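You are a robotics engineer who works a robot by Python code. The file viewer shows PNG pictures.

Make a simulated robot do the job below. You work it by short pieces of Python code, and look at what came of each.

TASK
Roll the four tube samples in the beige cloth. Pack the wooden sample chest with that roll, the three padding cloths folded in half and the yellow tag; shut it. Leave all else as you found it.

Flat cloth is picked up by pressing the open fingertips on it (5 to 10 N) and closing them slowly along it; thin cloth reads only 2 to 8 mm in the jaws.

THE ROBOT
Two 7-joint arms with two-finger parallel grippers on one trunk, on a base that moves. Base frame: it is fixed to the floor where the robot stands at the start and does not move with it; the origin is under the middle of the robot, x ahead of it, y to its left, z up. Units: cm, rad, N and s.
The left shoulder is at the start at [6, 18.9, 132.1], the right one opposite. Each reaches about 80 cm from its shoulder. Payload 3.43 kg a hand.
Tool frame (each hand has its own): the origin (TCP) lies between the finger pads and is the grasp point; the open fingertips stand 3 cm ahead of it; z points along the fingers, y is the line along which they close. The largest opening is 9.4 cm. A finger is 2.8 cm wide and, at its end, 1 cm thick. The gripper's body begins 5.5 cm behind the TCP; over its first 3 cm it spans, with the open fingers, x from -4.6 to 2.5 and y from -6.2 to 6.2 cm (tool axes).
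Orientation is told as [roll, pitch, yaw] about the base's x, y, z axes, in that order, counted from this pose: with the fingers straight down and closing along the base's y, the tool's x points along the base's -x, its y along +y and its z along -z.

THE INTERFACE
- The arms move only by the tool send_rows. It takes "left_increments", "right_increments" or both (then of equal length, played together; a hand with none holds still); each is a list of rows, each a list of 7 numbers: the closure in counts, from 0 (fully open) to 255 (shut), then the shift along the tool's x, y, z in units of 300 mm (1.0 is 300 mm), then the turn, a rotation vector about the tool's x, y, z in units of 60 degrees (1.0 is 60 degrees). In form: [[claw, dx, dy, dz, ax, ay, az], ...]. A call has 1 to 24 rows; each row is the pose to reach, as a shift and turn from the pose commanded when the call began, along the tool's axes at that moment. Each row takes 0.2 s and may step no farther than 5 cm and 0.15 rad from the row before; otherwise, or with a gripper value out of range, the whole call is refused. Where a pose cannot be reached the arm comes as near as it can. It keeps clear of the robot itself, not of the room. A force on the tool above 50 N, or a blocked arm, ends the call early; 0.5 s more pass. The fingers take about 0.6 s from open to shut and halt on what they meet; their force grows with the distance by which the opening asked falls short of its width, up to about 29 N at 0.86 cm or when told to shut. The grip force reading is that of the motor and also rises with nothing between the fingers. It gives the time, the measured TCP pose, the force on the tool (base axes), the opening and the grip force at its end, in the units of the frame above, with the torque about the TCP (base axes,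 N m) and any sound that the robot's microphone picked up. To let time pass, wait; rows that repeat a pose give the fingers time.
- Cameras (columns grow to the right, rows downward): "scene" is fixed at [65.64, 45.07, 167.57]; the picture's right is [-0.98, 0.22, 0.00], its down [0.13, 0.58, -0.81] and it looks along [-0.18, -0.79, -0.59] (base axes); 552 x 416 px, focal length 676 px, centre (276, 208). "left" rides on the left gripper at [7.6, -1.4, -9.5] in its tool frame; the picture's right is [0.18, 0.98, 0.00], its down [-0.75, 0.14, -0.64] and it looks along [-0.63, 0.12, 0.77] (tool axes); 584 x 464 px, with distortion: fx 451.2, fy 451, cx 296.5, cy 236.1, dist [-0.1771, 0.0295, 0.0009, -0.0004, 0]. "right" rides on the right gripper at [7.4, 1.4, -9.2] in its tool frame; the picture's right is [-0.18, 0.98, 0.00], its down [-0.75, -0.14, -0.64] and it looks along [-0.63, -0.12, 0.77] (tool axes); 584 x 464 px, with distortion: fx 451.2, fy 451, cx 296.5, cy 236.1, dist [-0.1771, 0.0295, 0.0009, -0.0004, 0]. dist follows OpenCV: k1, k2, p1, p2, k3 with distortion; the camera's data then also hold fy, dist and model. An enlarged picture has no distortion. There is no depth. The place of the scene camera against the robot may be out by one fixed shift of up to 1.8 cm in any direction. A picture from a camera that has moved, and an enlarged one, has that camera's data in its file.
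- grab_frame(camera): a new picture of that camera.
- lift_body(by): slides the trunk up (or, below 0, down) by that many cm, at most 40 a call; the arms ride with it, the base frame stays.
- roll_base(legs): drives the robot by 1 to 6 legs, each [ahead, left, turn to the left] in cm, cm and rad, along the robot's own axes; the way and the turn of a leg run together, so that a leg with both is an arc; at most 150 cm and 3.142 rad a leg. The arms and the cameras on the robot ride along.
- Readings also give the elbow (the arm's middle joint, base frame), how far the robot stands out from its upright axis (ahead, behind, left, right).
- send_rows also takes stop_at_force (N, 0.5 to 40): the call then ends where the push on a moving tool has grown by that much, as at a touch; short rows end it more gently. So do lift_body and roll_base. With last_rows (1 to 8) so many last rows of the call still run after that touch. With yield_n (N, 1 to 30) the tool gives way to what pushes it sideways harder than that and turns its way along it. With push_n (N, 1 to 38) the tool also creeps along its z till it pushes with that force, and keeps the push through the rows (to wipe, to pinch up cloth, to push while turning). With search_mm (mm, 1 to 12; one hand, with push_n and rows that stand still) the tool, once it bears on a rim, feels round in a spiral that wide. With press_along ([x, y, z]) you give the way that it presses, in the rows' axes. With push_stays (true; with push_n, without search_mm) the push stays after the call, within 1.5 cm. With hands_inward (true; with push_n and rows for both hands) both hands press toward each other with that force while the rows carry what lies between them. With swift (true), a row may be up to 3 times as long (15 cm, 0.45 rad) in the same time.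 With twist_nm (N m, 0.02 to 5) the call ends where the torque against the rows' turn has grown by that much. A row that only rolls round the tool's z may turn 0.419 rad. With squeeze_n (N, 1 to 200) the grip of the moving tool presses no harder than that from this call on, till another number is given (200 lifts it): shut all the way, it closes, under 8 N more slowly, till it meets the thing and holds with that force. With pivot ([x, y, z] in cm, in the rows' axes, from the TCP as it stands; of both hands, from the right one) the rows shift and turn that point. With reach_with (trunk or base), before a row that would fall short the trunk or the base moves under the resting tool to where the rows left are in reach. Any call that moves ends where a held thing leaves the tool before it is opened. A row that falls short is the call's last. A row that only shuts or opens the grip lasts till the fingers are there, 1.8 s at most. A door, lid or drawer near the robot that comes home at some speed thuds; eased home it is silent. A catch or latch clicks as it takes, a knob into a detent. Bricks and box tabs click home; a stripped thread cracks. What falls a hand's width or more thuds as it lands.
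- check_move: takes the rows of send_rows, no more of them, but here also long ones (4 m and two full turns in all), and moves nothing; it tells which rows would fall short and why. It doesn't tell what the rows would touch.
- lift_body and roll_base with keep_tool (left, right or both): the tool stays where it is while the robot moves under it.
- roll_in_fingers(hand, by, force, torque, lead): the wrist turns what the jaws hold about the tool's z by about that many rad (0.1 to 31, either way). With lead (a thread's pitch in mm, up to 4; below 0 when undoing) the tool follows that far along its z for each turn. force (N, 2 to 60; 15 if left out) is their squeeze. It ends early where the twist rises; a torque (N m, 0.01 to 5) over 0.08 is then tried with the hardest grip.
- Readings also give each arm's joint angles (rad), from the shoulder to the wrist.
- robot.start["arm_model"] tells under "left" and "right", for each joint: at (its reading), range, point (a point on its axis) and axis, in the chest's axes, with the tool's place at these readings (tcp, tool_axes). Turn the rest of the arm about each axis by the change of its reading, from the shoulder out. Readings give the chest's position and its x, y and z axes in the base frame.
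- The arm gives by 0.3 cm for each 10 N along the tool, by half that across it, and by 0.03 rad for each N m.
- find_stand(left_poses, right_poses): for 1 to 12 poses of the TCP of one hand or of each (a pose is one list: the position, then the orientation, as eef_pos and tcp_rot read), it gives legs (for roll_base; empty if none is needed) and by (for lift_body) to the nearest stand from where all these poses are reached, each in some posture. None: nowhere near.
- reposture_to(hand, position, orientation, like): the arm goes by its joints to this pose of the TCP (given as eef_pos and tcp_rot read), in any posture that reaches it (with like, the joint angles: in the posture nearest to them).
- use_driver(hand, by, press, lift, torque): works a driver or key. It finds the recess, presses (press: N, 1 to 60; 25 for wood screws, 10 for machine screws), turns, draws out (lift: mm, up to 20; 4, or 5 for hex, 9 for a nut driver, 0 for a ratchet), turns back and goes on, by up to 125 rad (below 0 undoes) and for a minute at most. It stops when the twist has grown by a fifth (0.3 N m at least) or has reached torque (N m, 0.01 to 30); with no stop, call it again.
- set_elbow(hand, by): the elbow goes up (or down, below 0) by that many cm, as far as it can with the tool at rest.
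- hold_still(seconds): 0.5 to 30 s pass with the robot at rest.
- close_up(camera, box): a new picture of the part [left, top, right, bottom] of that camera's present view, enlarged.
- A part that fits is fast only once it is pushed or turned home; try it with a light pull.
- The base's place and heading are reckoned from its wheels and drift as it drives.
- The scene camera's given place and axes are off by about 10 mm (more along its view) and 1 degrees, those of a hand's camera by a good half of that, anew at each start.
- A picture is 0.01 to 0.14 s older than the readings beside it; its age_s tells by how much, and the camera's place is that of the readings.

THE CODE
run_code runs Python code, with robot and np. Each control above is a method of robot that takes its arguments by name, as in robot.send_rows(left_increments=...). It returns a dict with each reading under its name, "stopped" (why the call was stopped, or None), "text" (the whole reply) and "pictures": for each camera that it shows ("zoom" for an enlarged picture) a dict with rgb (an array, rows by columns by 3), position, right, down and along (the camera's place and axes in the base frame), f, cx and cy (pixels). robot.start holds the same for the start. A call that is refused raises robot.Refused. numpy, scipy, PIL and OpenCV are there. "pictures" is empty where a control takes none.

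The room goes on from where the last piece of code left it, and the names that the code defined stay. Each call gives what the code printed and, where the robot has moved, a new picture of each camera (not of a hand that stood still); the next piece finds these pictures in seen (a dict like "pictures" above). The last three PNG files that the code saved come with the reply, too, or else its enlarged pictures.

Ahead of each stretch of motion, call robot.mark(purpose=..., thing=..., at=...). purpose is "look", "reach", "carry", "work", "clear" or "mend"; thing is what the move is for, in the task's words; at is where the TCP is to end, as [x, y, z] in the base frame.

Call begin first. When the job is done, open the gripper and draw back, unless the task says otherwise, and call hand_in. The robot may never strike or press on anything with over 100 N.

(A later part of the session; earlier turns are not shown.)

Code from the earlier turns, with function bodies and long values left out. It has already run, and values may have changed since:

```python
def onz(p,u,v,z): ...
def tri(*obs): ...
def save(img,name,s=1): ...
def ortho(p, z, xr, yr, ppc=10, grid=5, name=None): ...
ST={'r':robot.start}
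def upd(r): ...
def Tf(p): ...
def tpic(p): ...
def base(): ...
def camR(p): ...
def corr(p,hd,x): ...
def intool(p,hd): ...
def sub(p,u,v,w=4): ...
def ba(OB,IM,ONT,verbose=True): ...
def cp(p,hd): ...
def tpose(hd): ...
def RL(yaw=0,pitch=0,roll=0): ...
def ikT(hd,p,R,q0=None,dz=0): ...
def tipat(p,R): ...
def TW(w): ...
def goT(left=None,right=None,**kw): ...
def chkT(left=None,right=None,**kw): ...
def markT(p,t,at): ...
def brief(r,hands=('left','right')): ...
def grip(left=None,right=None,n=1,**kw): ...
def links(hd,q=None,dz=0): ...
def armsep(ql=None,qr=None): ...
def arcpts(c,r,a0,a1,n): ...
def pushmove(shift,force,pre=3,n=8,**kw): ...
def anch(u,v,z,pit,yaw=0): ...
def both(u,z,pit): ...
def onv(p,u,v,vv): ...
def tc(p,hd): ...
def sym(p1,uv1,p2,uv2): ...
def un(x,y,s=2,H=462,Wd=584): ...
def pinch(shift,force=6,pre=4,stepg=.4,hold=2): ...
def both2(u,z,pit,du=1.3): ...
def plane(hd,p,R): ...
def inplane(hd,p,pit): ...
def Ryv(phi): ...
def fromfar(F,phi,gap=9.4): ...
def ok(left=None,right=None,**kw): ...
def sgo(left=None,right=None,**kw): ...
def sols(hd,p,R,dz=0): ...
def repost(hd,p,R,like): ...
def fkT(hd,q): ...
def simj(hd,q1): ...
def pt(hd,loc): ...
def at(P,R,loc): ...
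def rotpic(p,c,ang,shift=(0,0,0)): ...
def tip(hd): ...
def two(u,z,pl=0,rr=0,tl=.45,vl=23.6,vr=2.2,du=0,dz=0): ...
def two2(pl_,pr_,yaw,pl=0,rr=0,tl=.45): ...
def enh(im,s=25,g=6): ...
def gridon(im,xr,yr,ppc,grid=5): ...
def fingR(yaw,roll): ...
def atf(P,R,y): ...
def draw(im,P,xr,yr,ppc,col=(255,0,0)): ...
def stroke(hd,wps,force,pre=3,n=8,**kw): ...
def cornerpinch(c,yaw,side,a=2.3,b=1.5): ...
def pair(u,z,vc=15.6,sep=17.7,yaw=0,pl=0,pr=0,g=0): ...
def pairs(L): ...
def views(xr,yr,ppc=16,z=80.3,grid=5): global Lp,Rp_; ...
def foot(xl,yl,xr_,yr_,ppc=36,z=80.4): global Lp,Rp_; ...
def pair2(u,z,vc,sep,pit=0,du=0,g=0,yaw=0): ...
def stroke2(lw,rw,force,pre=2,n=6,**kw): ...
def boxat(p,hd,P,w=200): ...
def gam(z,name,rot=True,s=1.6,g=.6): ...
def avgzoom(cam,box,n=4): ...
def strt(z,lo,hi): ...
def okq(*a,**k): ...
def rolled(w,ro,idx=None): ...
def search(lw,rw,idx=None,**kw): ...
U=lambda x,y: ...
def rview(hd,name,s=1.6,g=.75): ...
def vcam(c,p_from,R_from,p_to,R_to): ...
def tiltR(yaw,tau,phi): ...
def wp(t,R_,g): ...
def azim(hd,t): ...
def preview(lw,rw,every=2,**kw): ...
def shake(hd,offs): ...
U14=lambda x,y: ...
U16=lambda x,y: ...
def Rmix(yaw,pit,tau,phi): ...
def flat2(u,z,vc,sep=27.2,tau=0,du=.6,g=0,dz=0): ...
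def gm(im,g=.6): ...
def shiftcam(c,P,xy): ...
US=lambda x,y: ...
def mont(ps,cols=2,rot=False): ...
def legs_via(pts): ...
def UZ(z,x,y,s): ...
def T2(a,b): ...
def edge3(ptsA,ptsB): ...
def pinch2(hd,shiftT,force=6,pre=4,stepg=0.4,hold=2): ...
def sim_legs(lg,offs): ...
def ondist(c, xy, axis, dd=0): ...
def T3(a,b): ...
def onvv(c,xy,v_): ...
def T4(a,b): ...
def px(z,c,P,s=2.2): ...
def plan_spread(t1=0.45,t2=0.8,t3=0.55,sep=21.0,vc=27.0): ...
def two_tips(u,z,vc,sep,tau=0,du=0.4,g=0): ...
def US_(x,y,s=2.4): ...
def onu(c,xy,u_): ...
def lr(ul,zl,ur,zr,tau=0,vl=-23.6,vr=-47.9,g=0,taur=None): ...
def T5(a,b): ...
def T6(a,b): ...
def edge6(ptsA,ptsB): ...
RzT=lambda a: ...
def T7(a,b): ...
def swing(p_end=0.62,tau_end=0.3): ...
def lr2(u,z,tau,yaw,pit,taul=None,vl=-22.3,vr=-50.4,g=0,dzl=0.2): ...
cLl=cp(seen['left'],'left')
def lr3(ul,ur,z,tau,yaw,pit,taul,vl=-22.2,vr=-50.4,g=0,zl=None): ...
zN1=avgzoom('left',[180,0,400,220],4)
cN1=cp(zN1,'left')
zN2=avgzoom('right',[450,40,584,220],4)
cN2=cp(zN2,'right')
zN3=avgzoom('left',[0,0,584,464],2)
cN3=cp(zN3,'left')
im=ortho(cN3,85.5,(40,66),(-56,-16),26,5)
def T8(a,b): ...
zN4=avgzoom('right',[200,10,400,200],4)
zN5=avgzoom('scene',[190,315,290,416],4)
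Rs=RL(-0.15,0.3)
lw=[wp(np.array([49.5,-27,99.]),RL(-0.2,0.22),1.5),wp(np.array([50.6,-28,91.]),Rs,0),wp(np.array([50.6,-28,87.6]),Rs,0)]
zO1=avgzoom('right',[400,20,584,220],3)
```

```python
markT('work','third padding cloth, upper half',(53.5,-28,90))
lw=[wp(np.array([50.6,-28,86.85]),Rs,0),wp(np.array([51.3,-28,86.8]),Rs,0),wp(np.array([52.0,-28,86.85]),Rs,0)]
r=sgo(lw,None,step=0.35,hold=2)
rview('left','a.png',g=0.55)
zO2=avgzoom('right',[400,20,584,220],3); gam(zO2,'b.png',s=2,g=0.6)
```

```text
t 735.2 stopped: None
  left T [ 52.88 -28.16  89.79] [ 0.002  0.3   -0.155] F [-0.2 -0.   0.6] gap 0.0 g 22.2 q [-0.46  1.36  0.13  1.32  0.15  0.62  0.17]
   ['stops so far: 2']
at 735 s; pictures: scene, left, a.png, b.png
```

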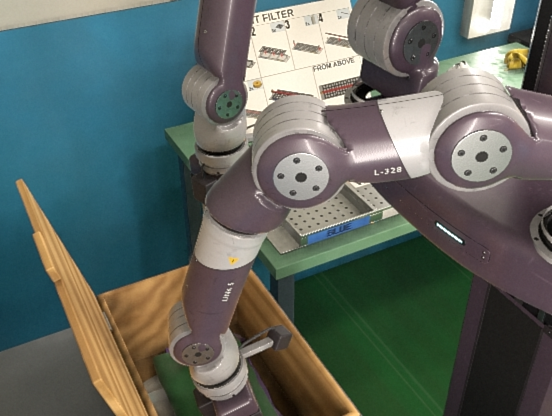

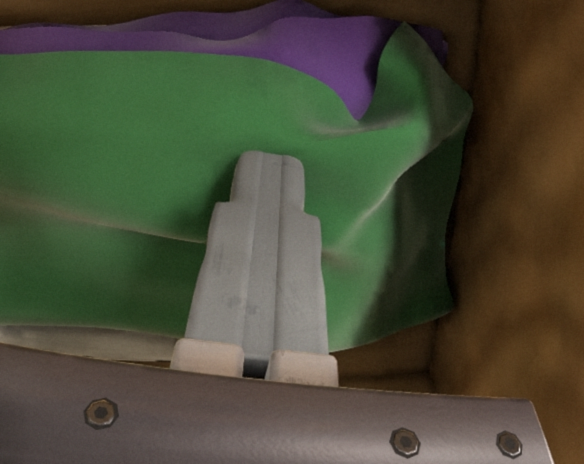

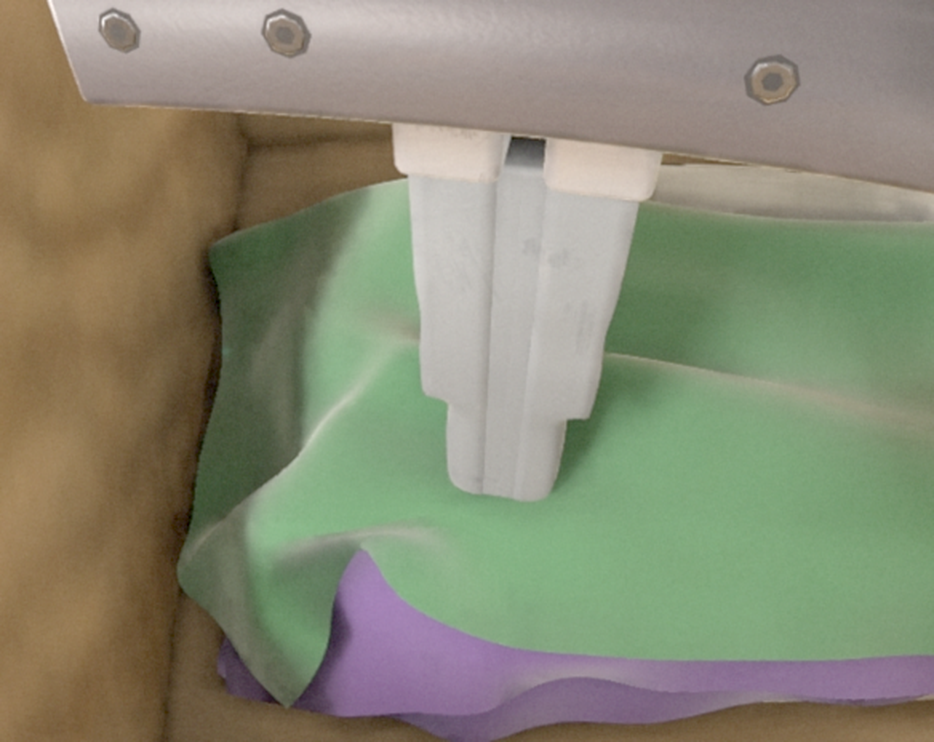

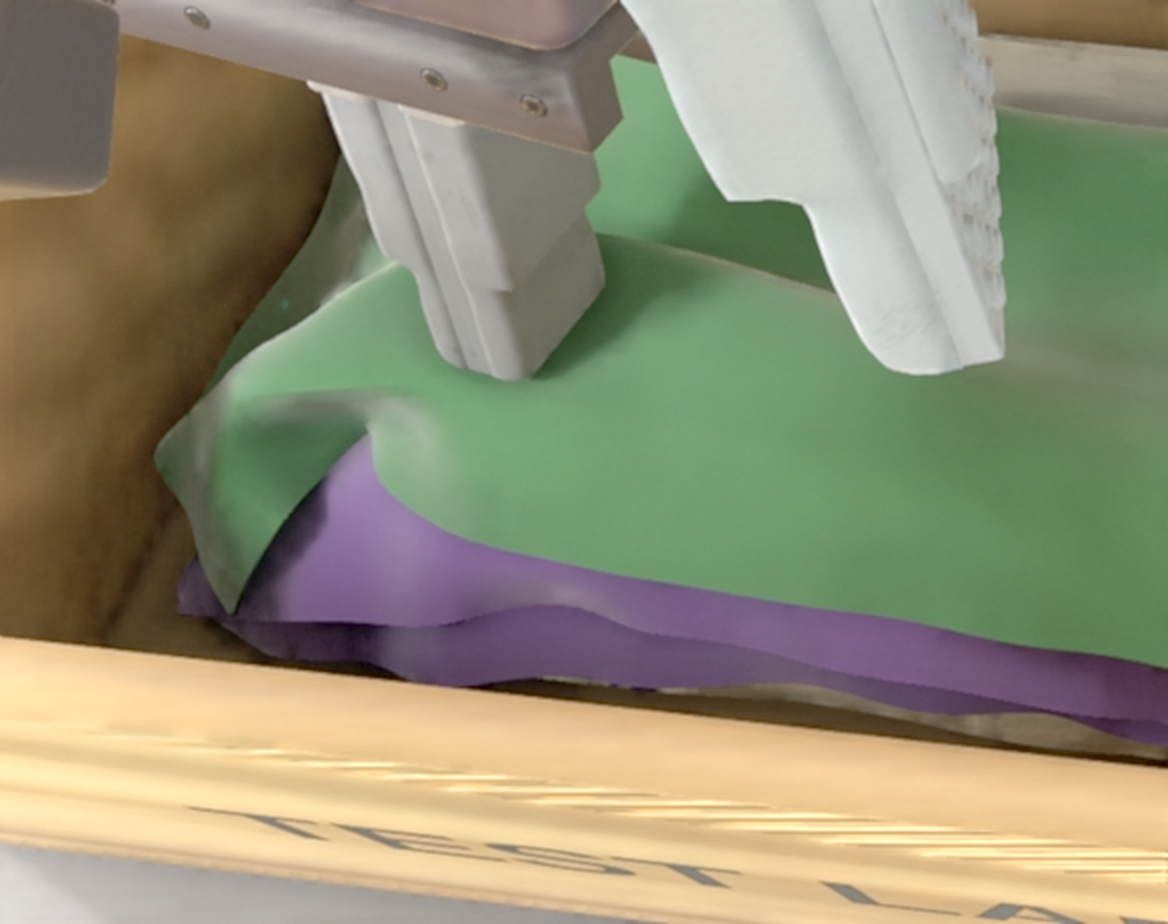

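```python
t0=tip('left')
r=goT([wp(t0+[0,0,-1.3],Rs,0)],None,step=0.16,stop_at_force=1.2)
t1=tip('left'); print(t1)
```

```text
t 737.3 stopped: stopped in row 8 (left hand): the force on the tool changed by as much as was asked; the commanded pose now lies on the row's line, as far along as the tool got
  left T [ 52.92 -28.24  88.96] [ 0.002  0.303 -0.15 ] F [-0.3  0.4  1. ] gap 0.0 g 22.3 q [-0.46  1.39  0.13  1.29  0.15  0.62  0.17]
   ['stops so far: 2', "stopped in row 8 (left hand): the force on the tool changed by as much as was asked; the commanded pose now lies on the row's line, as far along as the tool got"]
[ 52.034 -28.099  86.097]
at 737 s; pictures: scene, left
```

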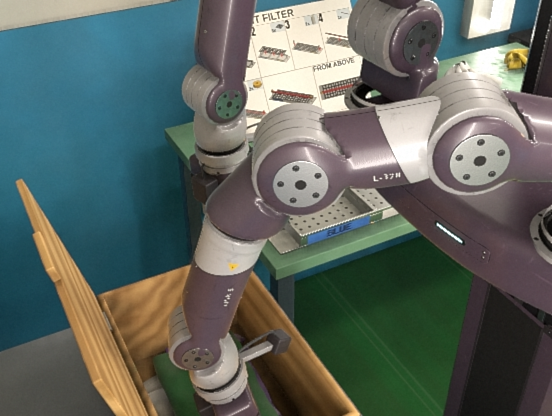

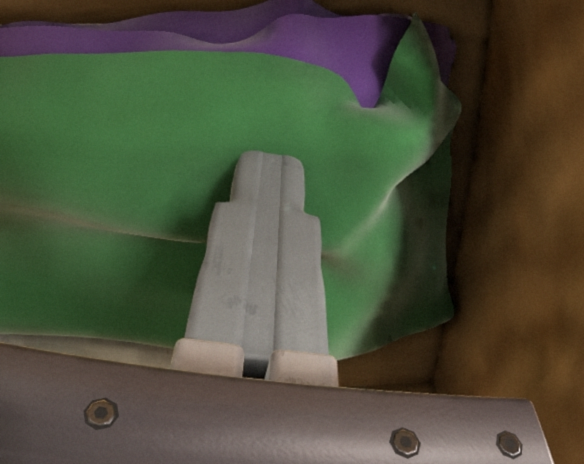

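```python
p,R=tpose('left'); d=R.T@np.array([2.2,0,-0.25])/30
rows=[[255.0,*map(float,d*(k+1)/8),0,0,0] for k in range(8)]
r=robot.send_rows(left_increments=rows,push_n=2,press_along=[float(x) for x in R.T@np.array([0,0,-1.])]); upd(r); brief(r,('left',)); print(tip('left'))
rview('left','a.png',g=0.55)
zO3=avgzoom('right',[400,20,584,220],3); gam(zO3,'b.png',s=2,g=0.6)
```

```text
t 739.2 stopped: None
  left T [ 55.15 -28.19  88.54] [ 0.002  0.303 -0.15 ] F [-0.2  0.4  0.3] gap 0.0 g 22.3 q [-0.44  1.45  0.09  1.19  0.13  0.7   0.18]
   ['stops so far: 2']
[ 54.264 -28.047  85.677]
at 739 s; pictures: scene, left, a.png, b.png
```

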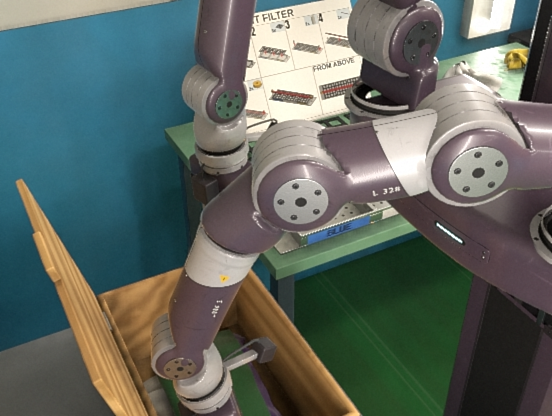

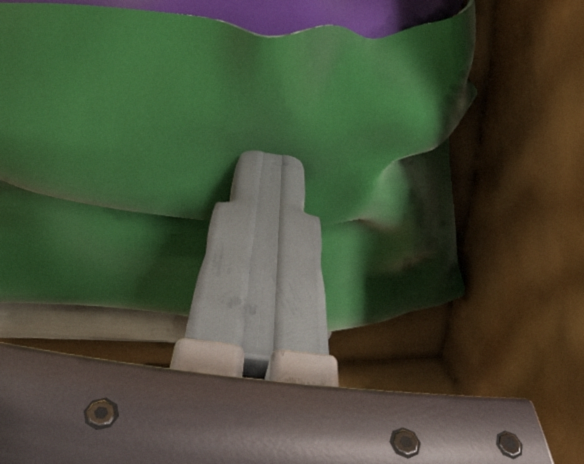

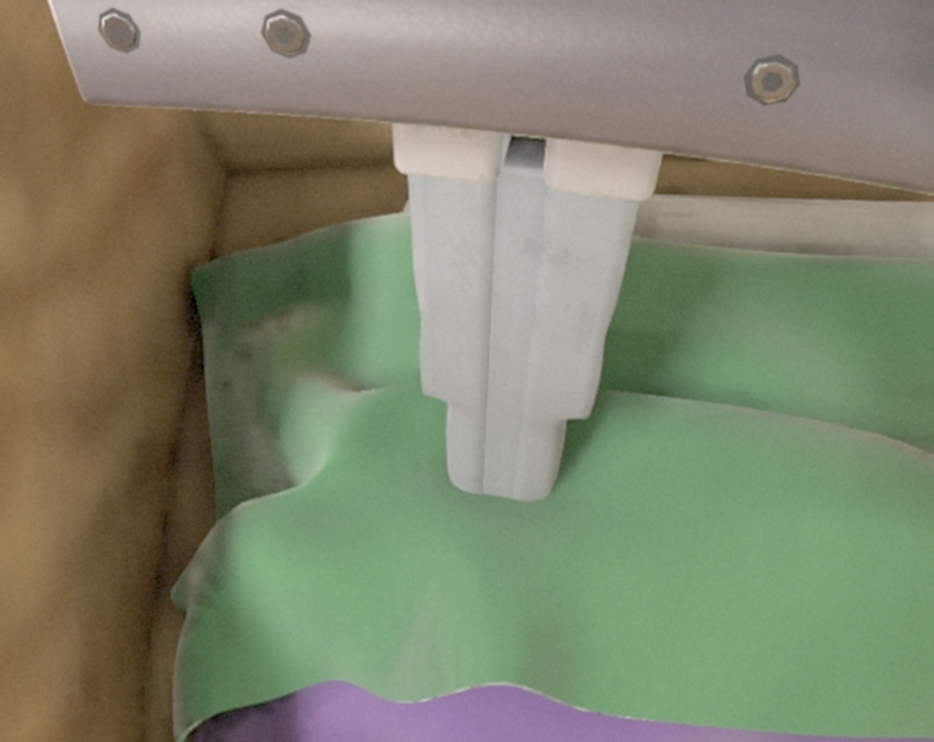

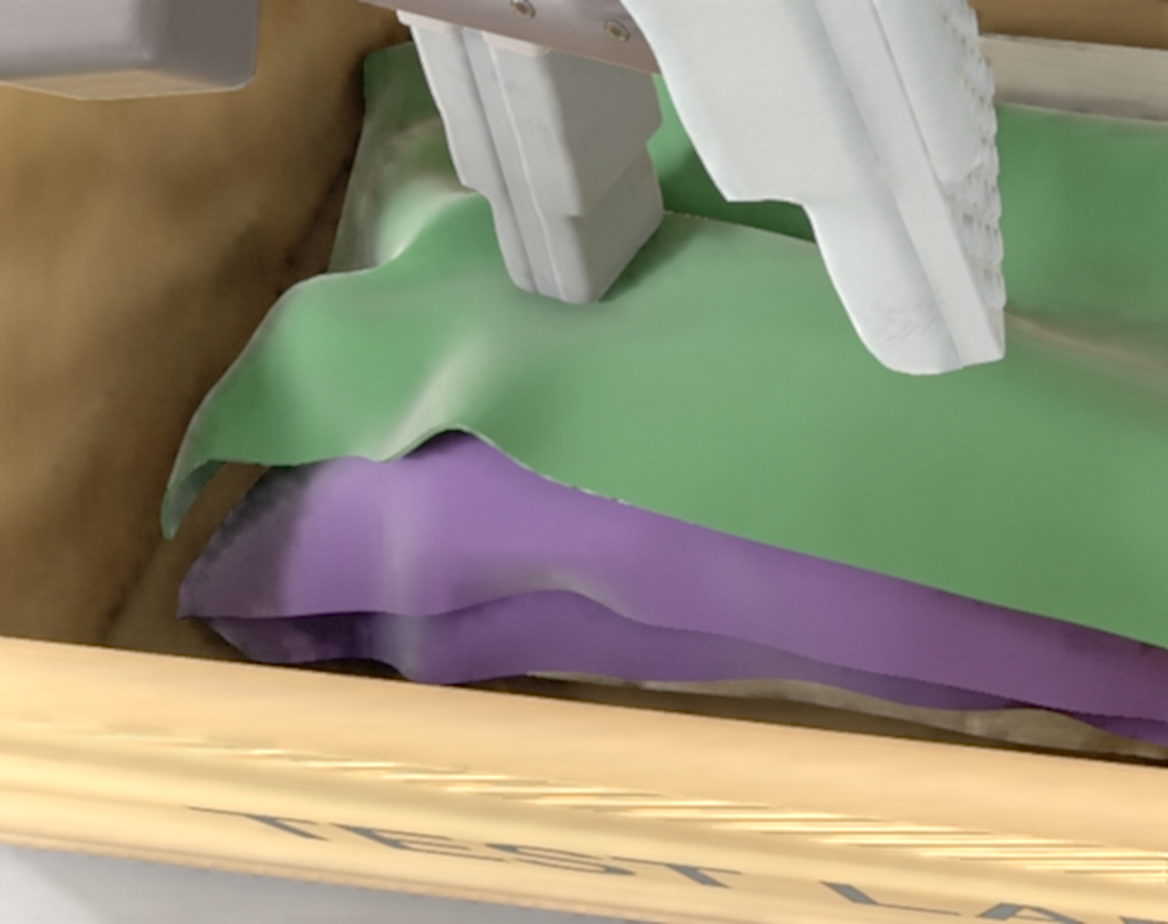

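```python
t0=tip('left')
markT('clear','third padding cloth',(47,-22,110))
lw=[wp(t0+[0,0,3],Rs,0),wp(t0+[-2,1,11],RL(-0.15,0.2),3),wp(np.array([47,-24,107.]),RL(-0.3,0.08),6.5)]
r=sgo(lw,None,step=2.5)
zN1=avgzoom('left',[180,0,400,220],4); cN1=cp(zN1,'left'); gam(zN1,'a.png',s=2,g=0.6)
zN2=avgzoom('right',[400,20,584,220],4); cN2=cp(zN2,'right'); gam(zN2,'b.png',s=2,g=0.6)
zN3=avgzoom('left',[0,0,584,464],2); cN3=cp(zN3,'left')
im=ortho(cN3,85.5,(40,66),(-56,-16),26,5); save(gm(im,0.6),'c.png',1)
```

```text
t 742.0 stopped: None
  left T [ 47.12 -23.95 109.96] [ 0.     0.071 -0.3  ] F [-0.3  0.2  0.4] gap 6.53 g 0.1 q [-0.47  0.52  0.26  2.08  0.04  0.35  0.13]
   ['stops so far: 2']
at 742 s; pictures: scene, left, a.png, b.png, c.png
```

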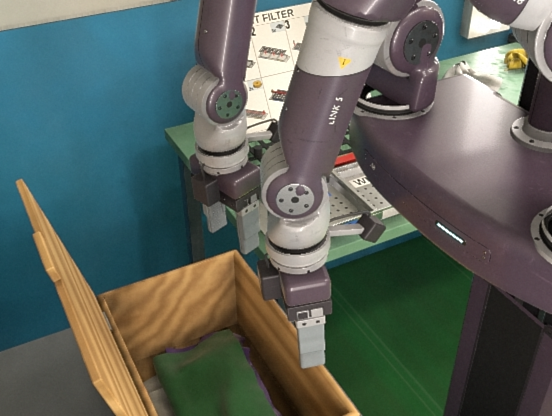

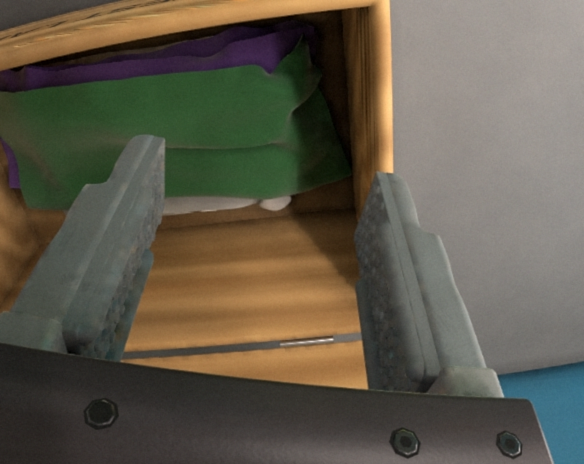

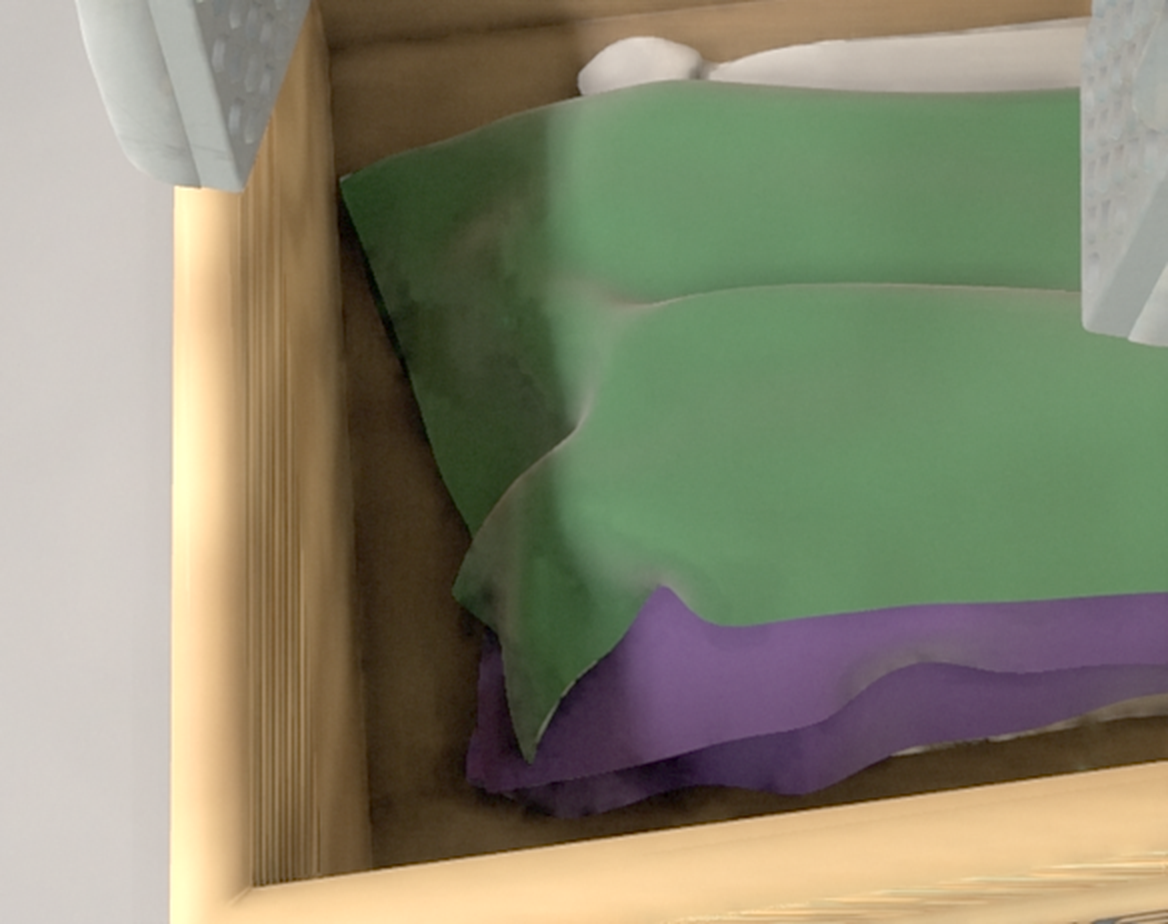

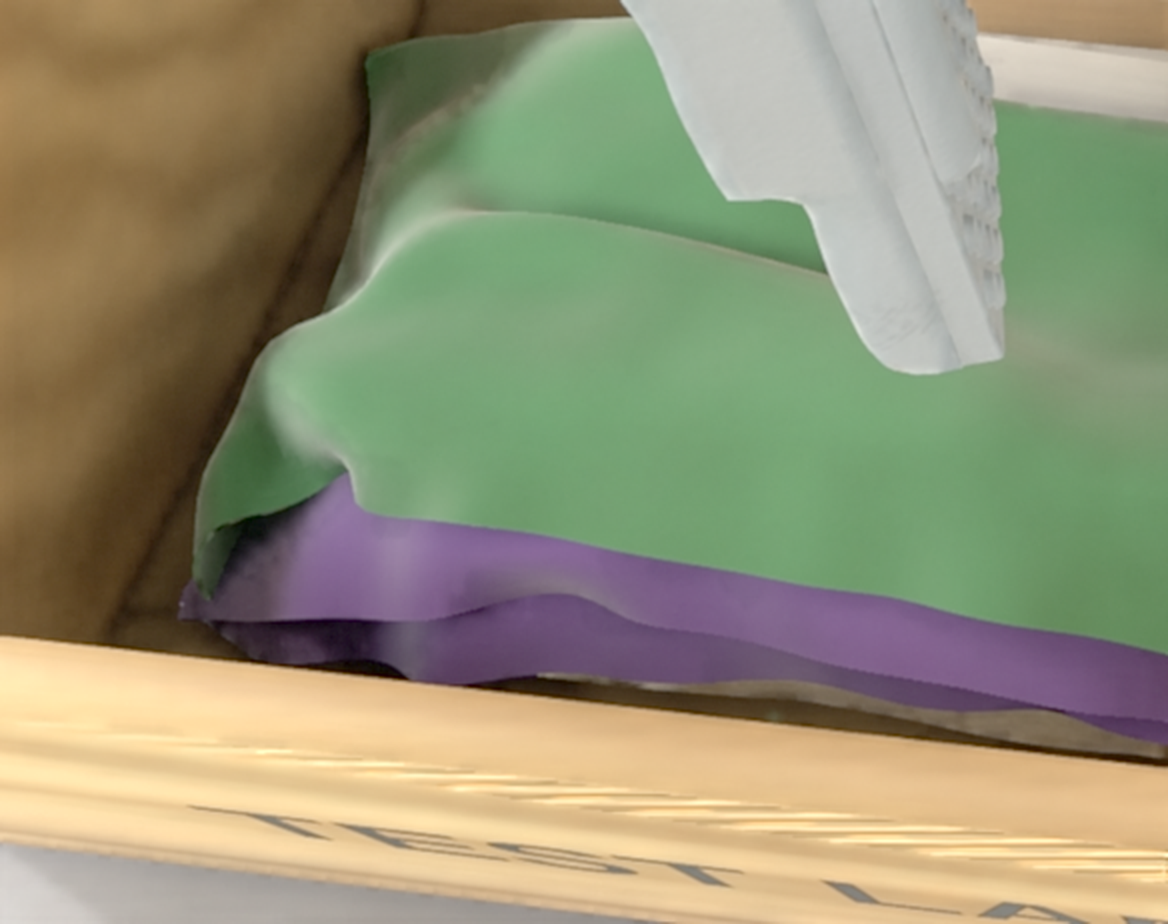

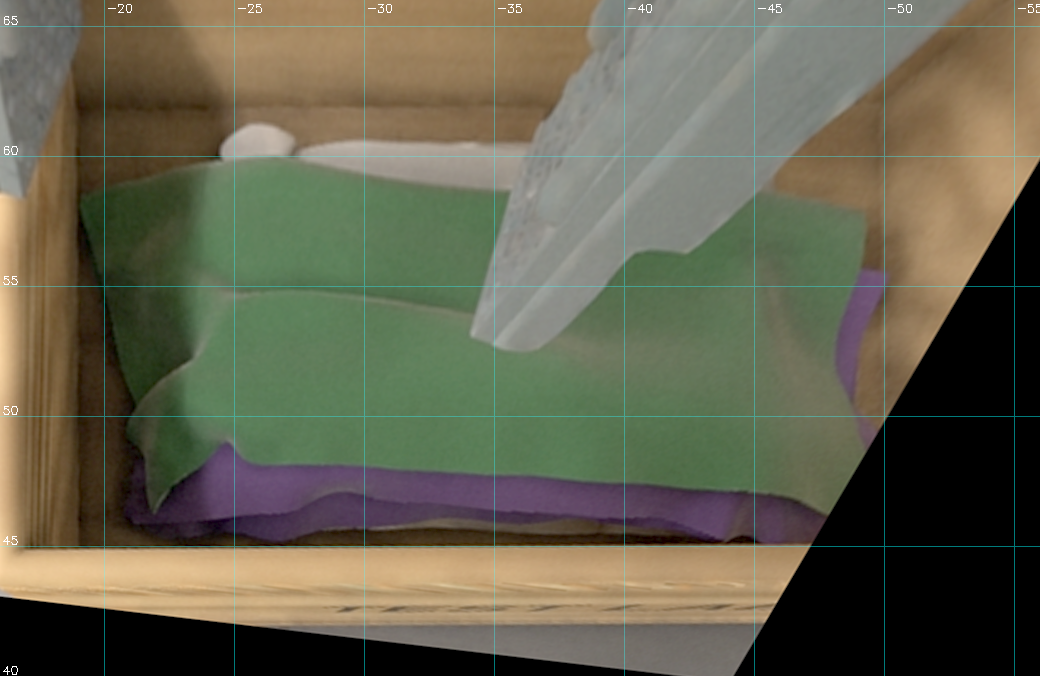

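```python
for nm,a,b in [('N',(530,760),(203,598)),('notch',(661,586),(347,475)),('edge',(570,688),(222,528)),('e2',(720,625),(370,513)),('purple corner',(468,780),(180,615)),('foldL',(342,178),(368,57))]:
    print(nm,T8(a,b))
for xy in [(455,590),(490,628),(520,490),(580,425)]:
    print(xy,[np.round(onz(cN1,*UZ(zN1,*xy,2),zz),1) for zz in (83,84,85.5)])
zN6=avgzoom('left',[255,10,345,125],4); gam(zN6,'a.png',s=2,g=0.5)
```

```text
N (array([ 46.459, -21.899,  83.146]), [0.3, 0.3])
notch (array([ 48.805, -24.733,  84.933]), [0.37, 0.37])
edge (array([ 47.343, -22.78 ,  84.917]), [0.22, 0.22])
e2 (array([ 47.978, -25.708,  85.184]), [0.3, 0.3])
purple corner (array([ 46.438, -20.637,  81.725]), [0.37, 0.37])
foldL (array([ 59.694, -18.843,  82.495]), [0.34, 0.34])
(455, 590) [array([ 50.1, -20.7,  83. ]), array([ 49.9, -20.8,  84. ]), array([ 49.4, -20.8,  85.5])]
(490, 628) [array([ 49.3, -21.4,  83. ]), array([ 49.1, -21.4,  84. ]), array([ 48.7, -21.4,  85.5])]
(520, 490) [array([ 52. , -22.3,  83. ]), array([ 51.7, -22.2,  84. ]), array([ 51.2, -22.2,  85.5])]
(580, 425) [array([ 53.2, -23.7,  83. ]), array([ 52.9, -23.6,  84. ]), array([ 52.3, -23.6,  85.5])]
at 742 s; pictures: a.png
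```

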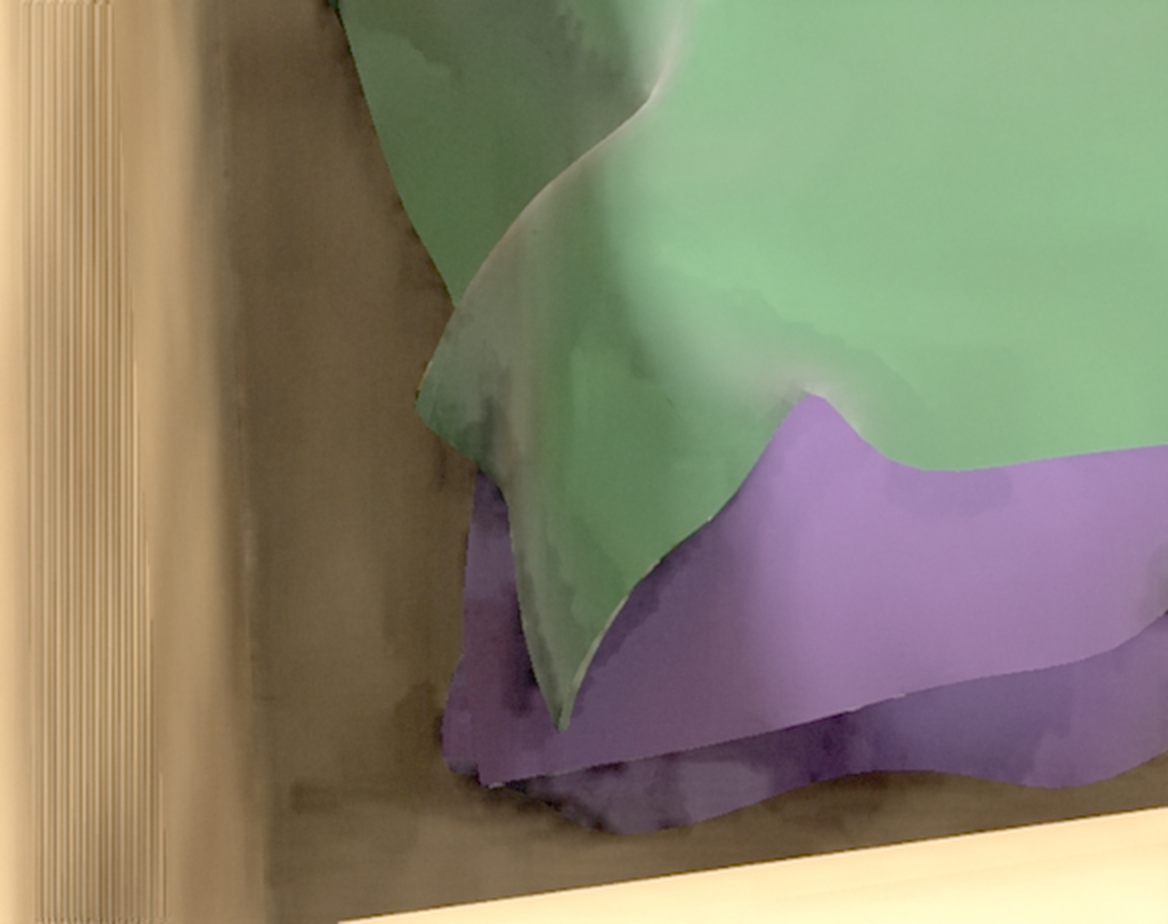

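```python
tg=np.array([45.6,38.2,80.3])
for dz in (0,-5,-10):
    for pit in (0,-0.25,-0.45):
        R_=RL(0.37,pit); q,e=ikT('left',tipat(tg,R_),R_,dz=dz); print(dz,pit,np.round(q,2),round(e,2))
print(ikT('left',np.array([42,24,97.]),RL(0.75,-0.1)))
```

```text
0 0 [ 1.07  2.07 -0.21  0.34  0.    0.89 -0.7 ] 1.79
0 -0.25 [ 1.15  1.9  -0.15  0.67 -2.81 -0.56  2.09] 0.0
0 -0.45 [ 1.21  1.84 -0.13  0.9  -2.13 -0.4   1.38] 0.0
-5 0 [ 1.07  1.92 -0.21  0.48  0.    0.94 -0.7 ] 0.27
-5 -0.25 [ 1.15  1.66 -0.1   0.96 -2.75 -0.47  2.02] 0.0
-5 -0.45 [ 1.22  1.63 -0.1   1.14 -2.01 -0.37  1.24] 0.0
-10 0 [ 1.07  1.64 -0.11  0.75  0.    0.86 -0.7 ] 0.0
-10 -0.25 [ 1.15  1.48 -0.08  1.13 -2.74 -0.46  2.01] 0.0
-10 -0.45 [ 1.22  1.46 -0.08  1.3  -1.99 -0.36  1.22] 0.0
(array([ 0.998,  1.204, -0.154,  1.913, -2.842, -0.085,  2.597]), 0.0029506455414383117)
at 742 s; pictures: none, as the robot has not moved
```

```python
import inspect
r=robot.grab_frame(camera="scene")
from PIL import Image
im=Image.fromarray(r['pictures']['scene']['rgb']); im=im.resize((im.width*2,im.height*2),Image.LANCZOS); im.save('/tmp/sc.png')
print(r['text'])
```

```text
taken
at 742 s; pictures: sc.png
```

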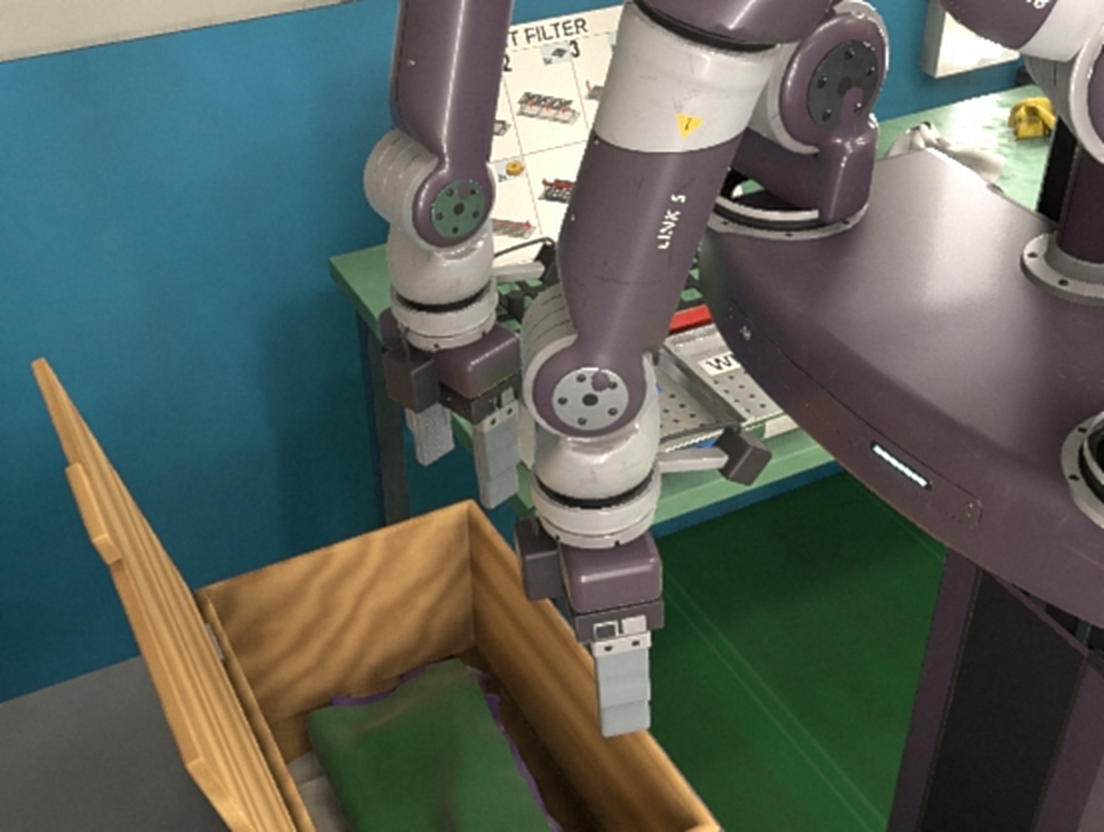

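```python
print(list(robot.start['pictures'].keys()))
for k,p in robot.start['pictures'].items(): save(p['rgb'],'/tmp/st_%s.png'%k,1.6)
print(base(), Tf(np.array([*base()[:2],0])))
print(ST['r']['text'])
```

```text
['scene', 'right', 'left']
[ 20.28  -24.4     0.265] [ 13.239 -28.833   0.   ]
clock: 742.0
left_eef_pos: [51.73, -10.88, 109.96]
left_tcp_rot: [0.0, 0.071, -0.037]
left_contact_force: [-0.3, 0.1, 0.4]
left_wrist_torque: [-0.03, -0.05, -0.01]
left_finger_gap: 6.53
left_finger_force: 0.1
left_joint angles: [-0.468, 0.515, 0.262, 2.082, 0.037, 0.351, 0.134]
left_elbow: [42.43, -8.7, 155.5]
right_eef_pos: [56.53, -32.32, 109.94]
right_tcp_rot: [0.005, 0.075, 0.56]
right_contact_force: [-0.2, -0.3, -0.1]
right_wrist_torque: [0.02, 0.0, 0.01]
right_finger_gap: 5.98
right_finger_force: 0.1
right_joint angles: [-0.073, 0.319, 0.503, 2.11, -0.044, 0.284, -0.182]
right_elbow: [49.2, -34.59, 156.19]
left joints allow a turn about the tool's z of: [3.142, -2.793]
trunk travel left (down, up): [-90.0, 9.0]
robot x, y, heading: [20.28, -24.4, 0.265]
stands out: [40.0, 25.0, 28.0, 26.0]
chest position: [20.72, -24.15, 132.78]
chest axes: [[0.9656, 0.26, -0.0012], [-0.26, 0.9656, 0.0004], [0.0013, -0.0001, 1.0]]
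stops so far: 2
at 742 s; pictures: st_scene.png, st_right.png, st_left.png
```

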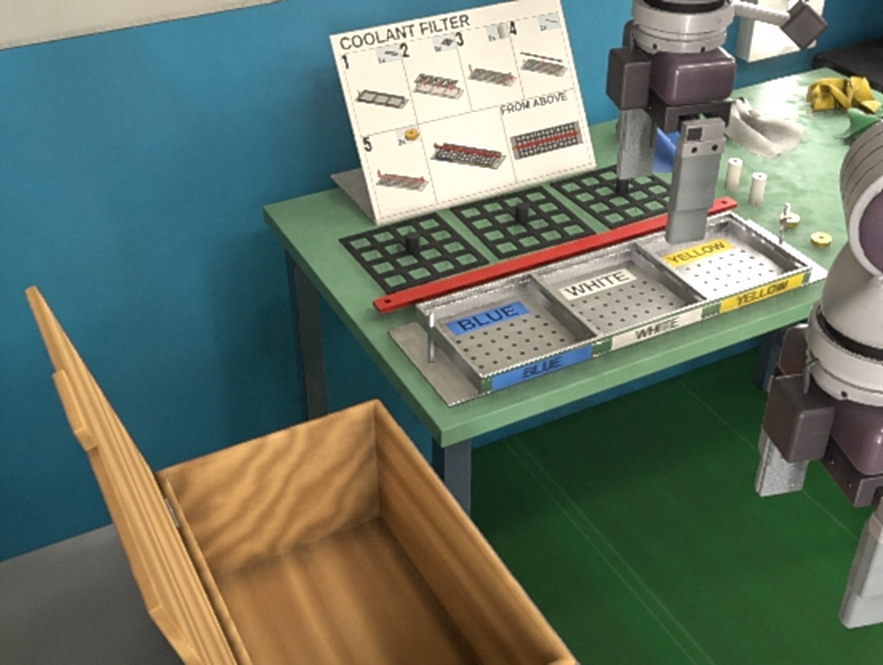

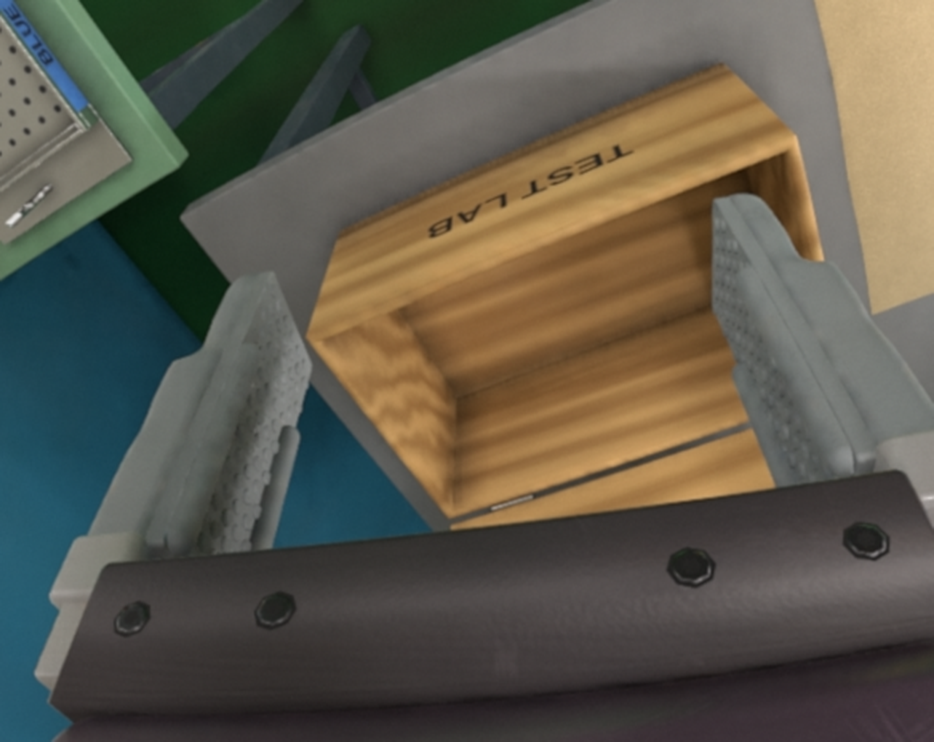

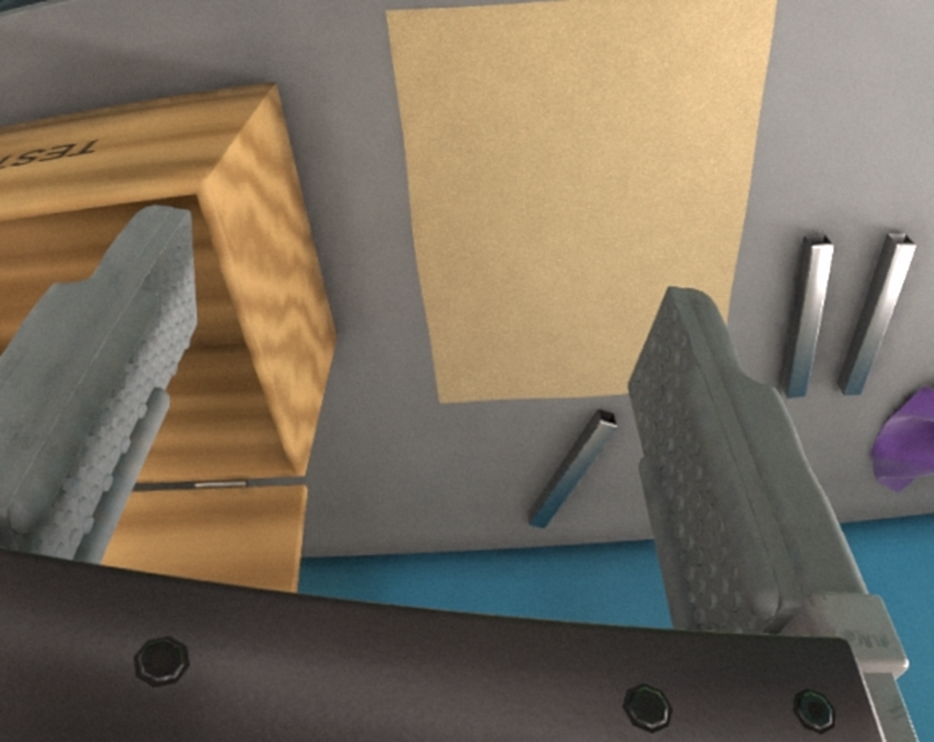

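```python
z=avgzoom('scene',[0,205,110,305],6); gam(z,'/tmp/tab.png',rot=False,s=1.8,g=.8); ZT=z
z2=avgzoom('scene',[0,170,230,416],4); gam(z2,'/tmp/lid.png',rot=False,s=2,g=.8); ZL=z2
print(z['rgb'].shape,z2['rgb'].shape)
```

```text
(416, 552, 3) (416, 552, 3)
at 742 s; pictures: tab.png, lid.png
```

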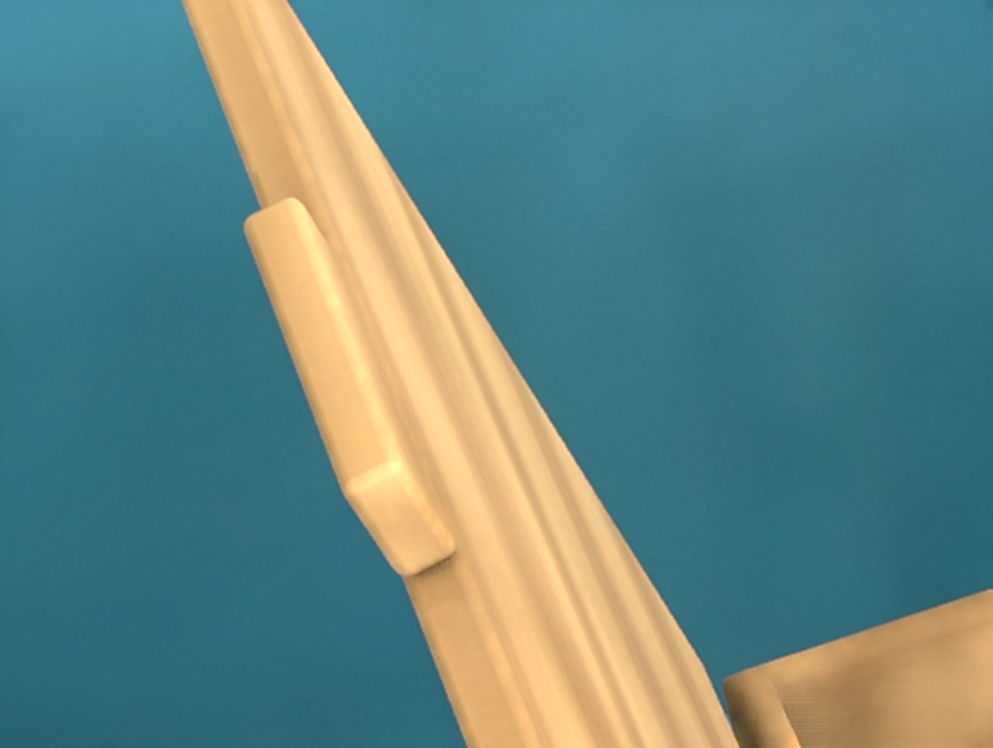

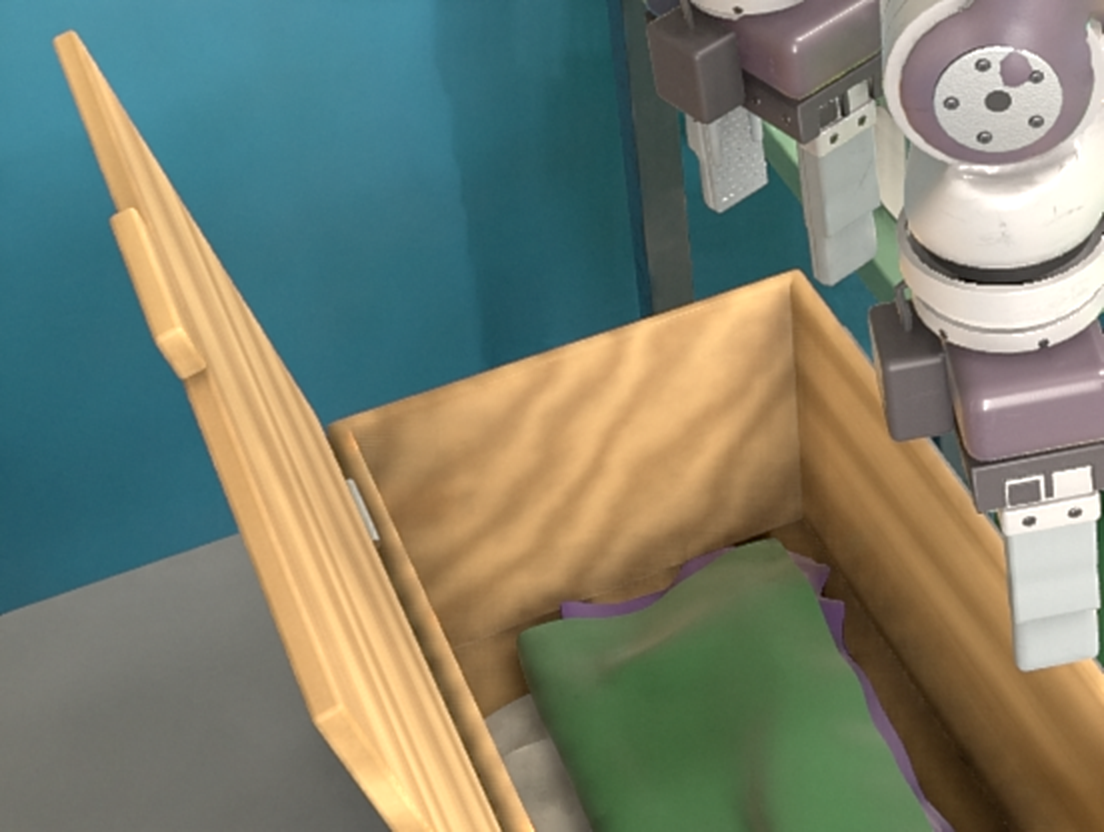

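```python
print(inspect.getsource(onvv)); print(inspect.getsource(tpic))
c1=tpic(ZT); c2=tpic(ZL)
def S2(x,y,v): return onvv(c2,*US_(x,y,2),v).round(2)
def S1(x,y,v): return onvv(c1,*US_(x,y,1.8),v).round(2)
print('far rim corners', S2(328,425,-54.5),S2(797,270,-54.5))
print('lid far top inner/outer',S2(74,31,-54.5),S2(53,39,-54.5))
print('lid near top inner/outer',S2(345,706,-17.7),S2(313,718,-17.7))
for v in (-31.1,-32.1,-33.1):
    print('tab near',v,[S1(x,y,v) for x,y in ((402,460),(342,485),(457,552),(402,578))])
for v in (-39.1,-40.1,-41.1):
    print('tab far',v,[S1(x,y,v) for x,y in ((298,196),(242,219))])
```

```text
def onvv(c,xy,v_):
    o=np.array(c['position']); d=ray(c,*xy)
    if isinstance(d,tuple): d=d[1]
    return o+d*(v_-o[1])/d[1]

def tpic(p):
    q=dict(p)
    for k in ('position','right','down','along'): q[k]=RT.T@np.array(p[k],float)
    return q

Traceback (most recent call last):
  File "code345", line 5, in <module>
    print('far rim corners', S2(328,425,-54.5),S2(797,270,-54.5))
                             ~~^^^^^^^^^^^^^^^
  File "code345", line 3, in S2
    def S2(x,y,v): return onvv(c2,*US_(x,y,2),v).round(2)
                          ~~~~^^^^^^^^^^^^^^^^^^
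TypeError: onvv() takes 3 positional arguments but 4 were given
at 742 s; pictures: none, as the robot has not moved
```

```python
def S2(x,y,v): return onvv(c2,US_(x,y,2),v).round(2)
def S1(x,y,v): return onvv(c1,US_(x,y,1.8),v).round(2)
for v in (-53.5,-54.5,-55.5):
    print(v,'far rim corners', S2(328,425,v),S2(797,270,v))
print('lid far top inner/outer',S2(74,31,-54.5),S2(53,39,-54.5))
print('lid near top inner/outer',S2(345,706,-17.7),S2(313,718,-17.7))
for v in (-31.1,-32.1,-33.1):
    print('tab near',v,[S1(x,y,v) for x,y in ((402,460),(342,485),(457,552),(402,578))])
for v in (-39.1,-40.1,-41.1):
    print('tab far',v,[S1(x,y,v) for x,y in ((298,196),(242,219))])
```

```text
-53.5 far rim corners [ 64.   -53.5   95.29] [ 40.5 -53.5  95.3]
-54.5 far rim corners [ 63.86 -54.5   94.39] [ 40.07 -54.5   94.4 ]
-55.5 far rim corners [ 63.72 -55.5   93.48] [ 39.64 -55.5   93.5 ]
lid far top inner/outer [ 70.11 -54.5  118.12] [ 70.93 -54.5  118.01]
lid near top inner/outer [ 70.1  -17.7  117.57] [ 70.99 -17.7  117.58]
tab near -31.1 [array([ 70.74, -31.1 , 121.29]), array([ 71.59, -31.1 , 121.18]), array([ 70.34, -31.1 , 119.41]), array([ 71.14, -31.1 , 119.26])]
tab near -32.1 [array([ 70.67, -32.1 , 120.48]), array([ 71.52, -32.1 , 120.37]), array([ 70.26, -32.1 , 118.57]), array([ 71.07, -32.1 , 118.42])]
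tab near -33.1 [array([ 70.59, -33.1 , 119.68]), array([ 71.46, -33.1 , 119.56]), array([ 70.17, -33.1 , 117.73]), array([ 71.  , -33.1 , 117.58])]
tab far -39.1 [array([ 70.64, -39.1 , 120.33]), array([ 71.49, -39.1 , 120.2 ])]
tab far -40.1 [array([ 70.57, -40.1 , 119.61]), array([ 71.44, -40.1 , 119.48])]
tab far -41.1 [array([ 70.5 , -41.1 , 118.88]), array([ 71.38, -41.1 , 118.76])]
at 742 s; pictures: none, as the robot has not moved
```

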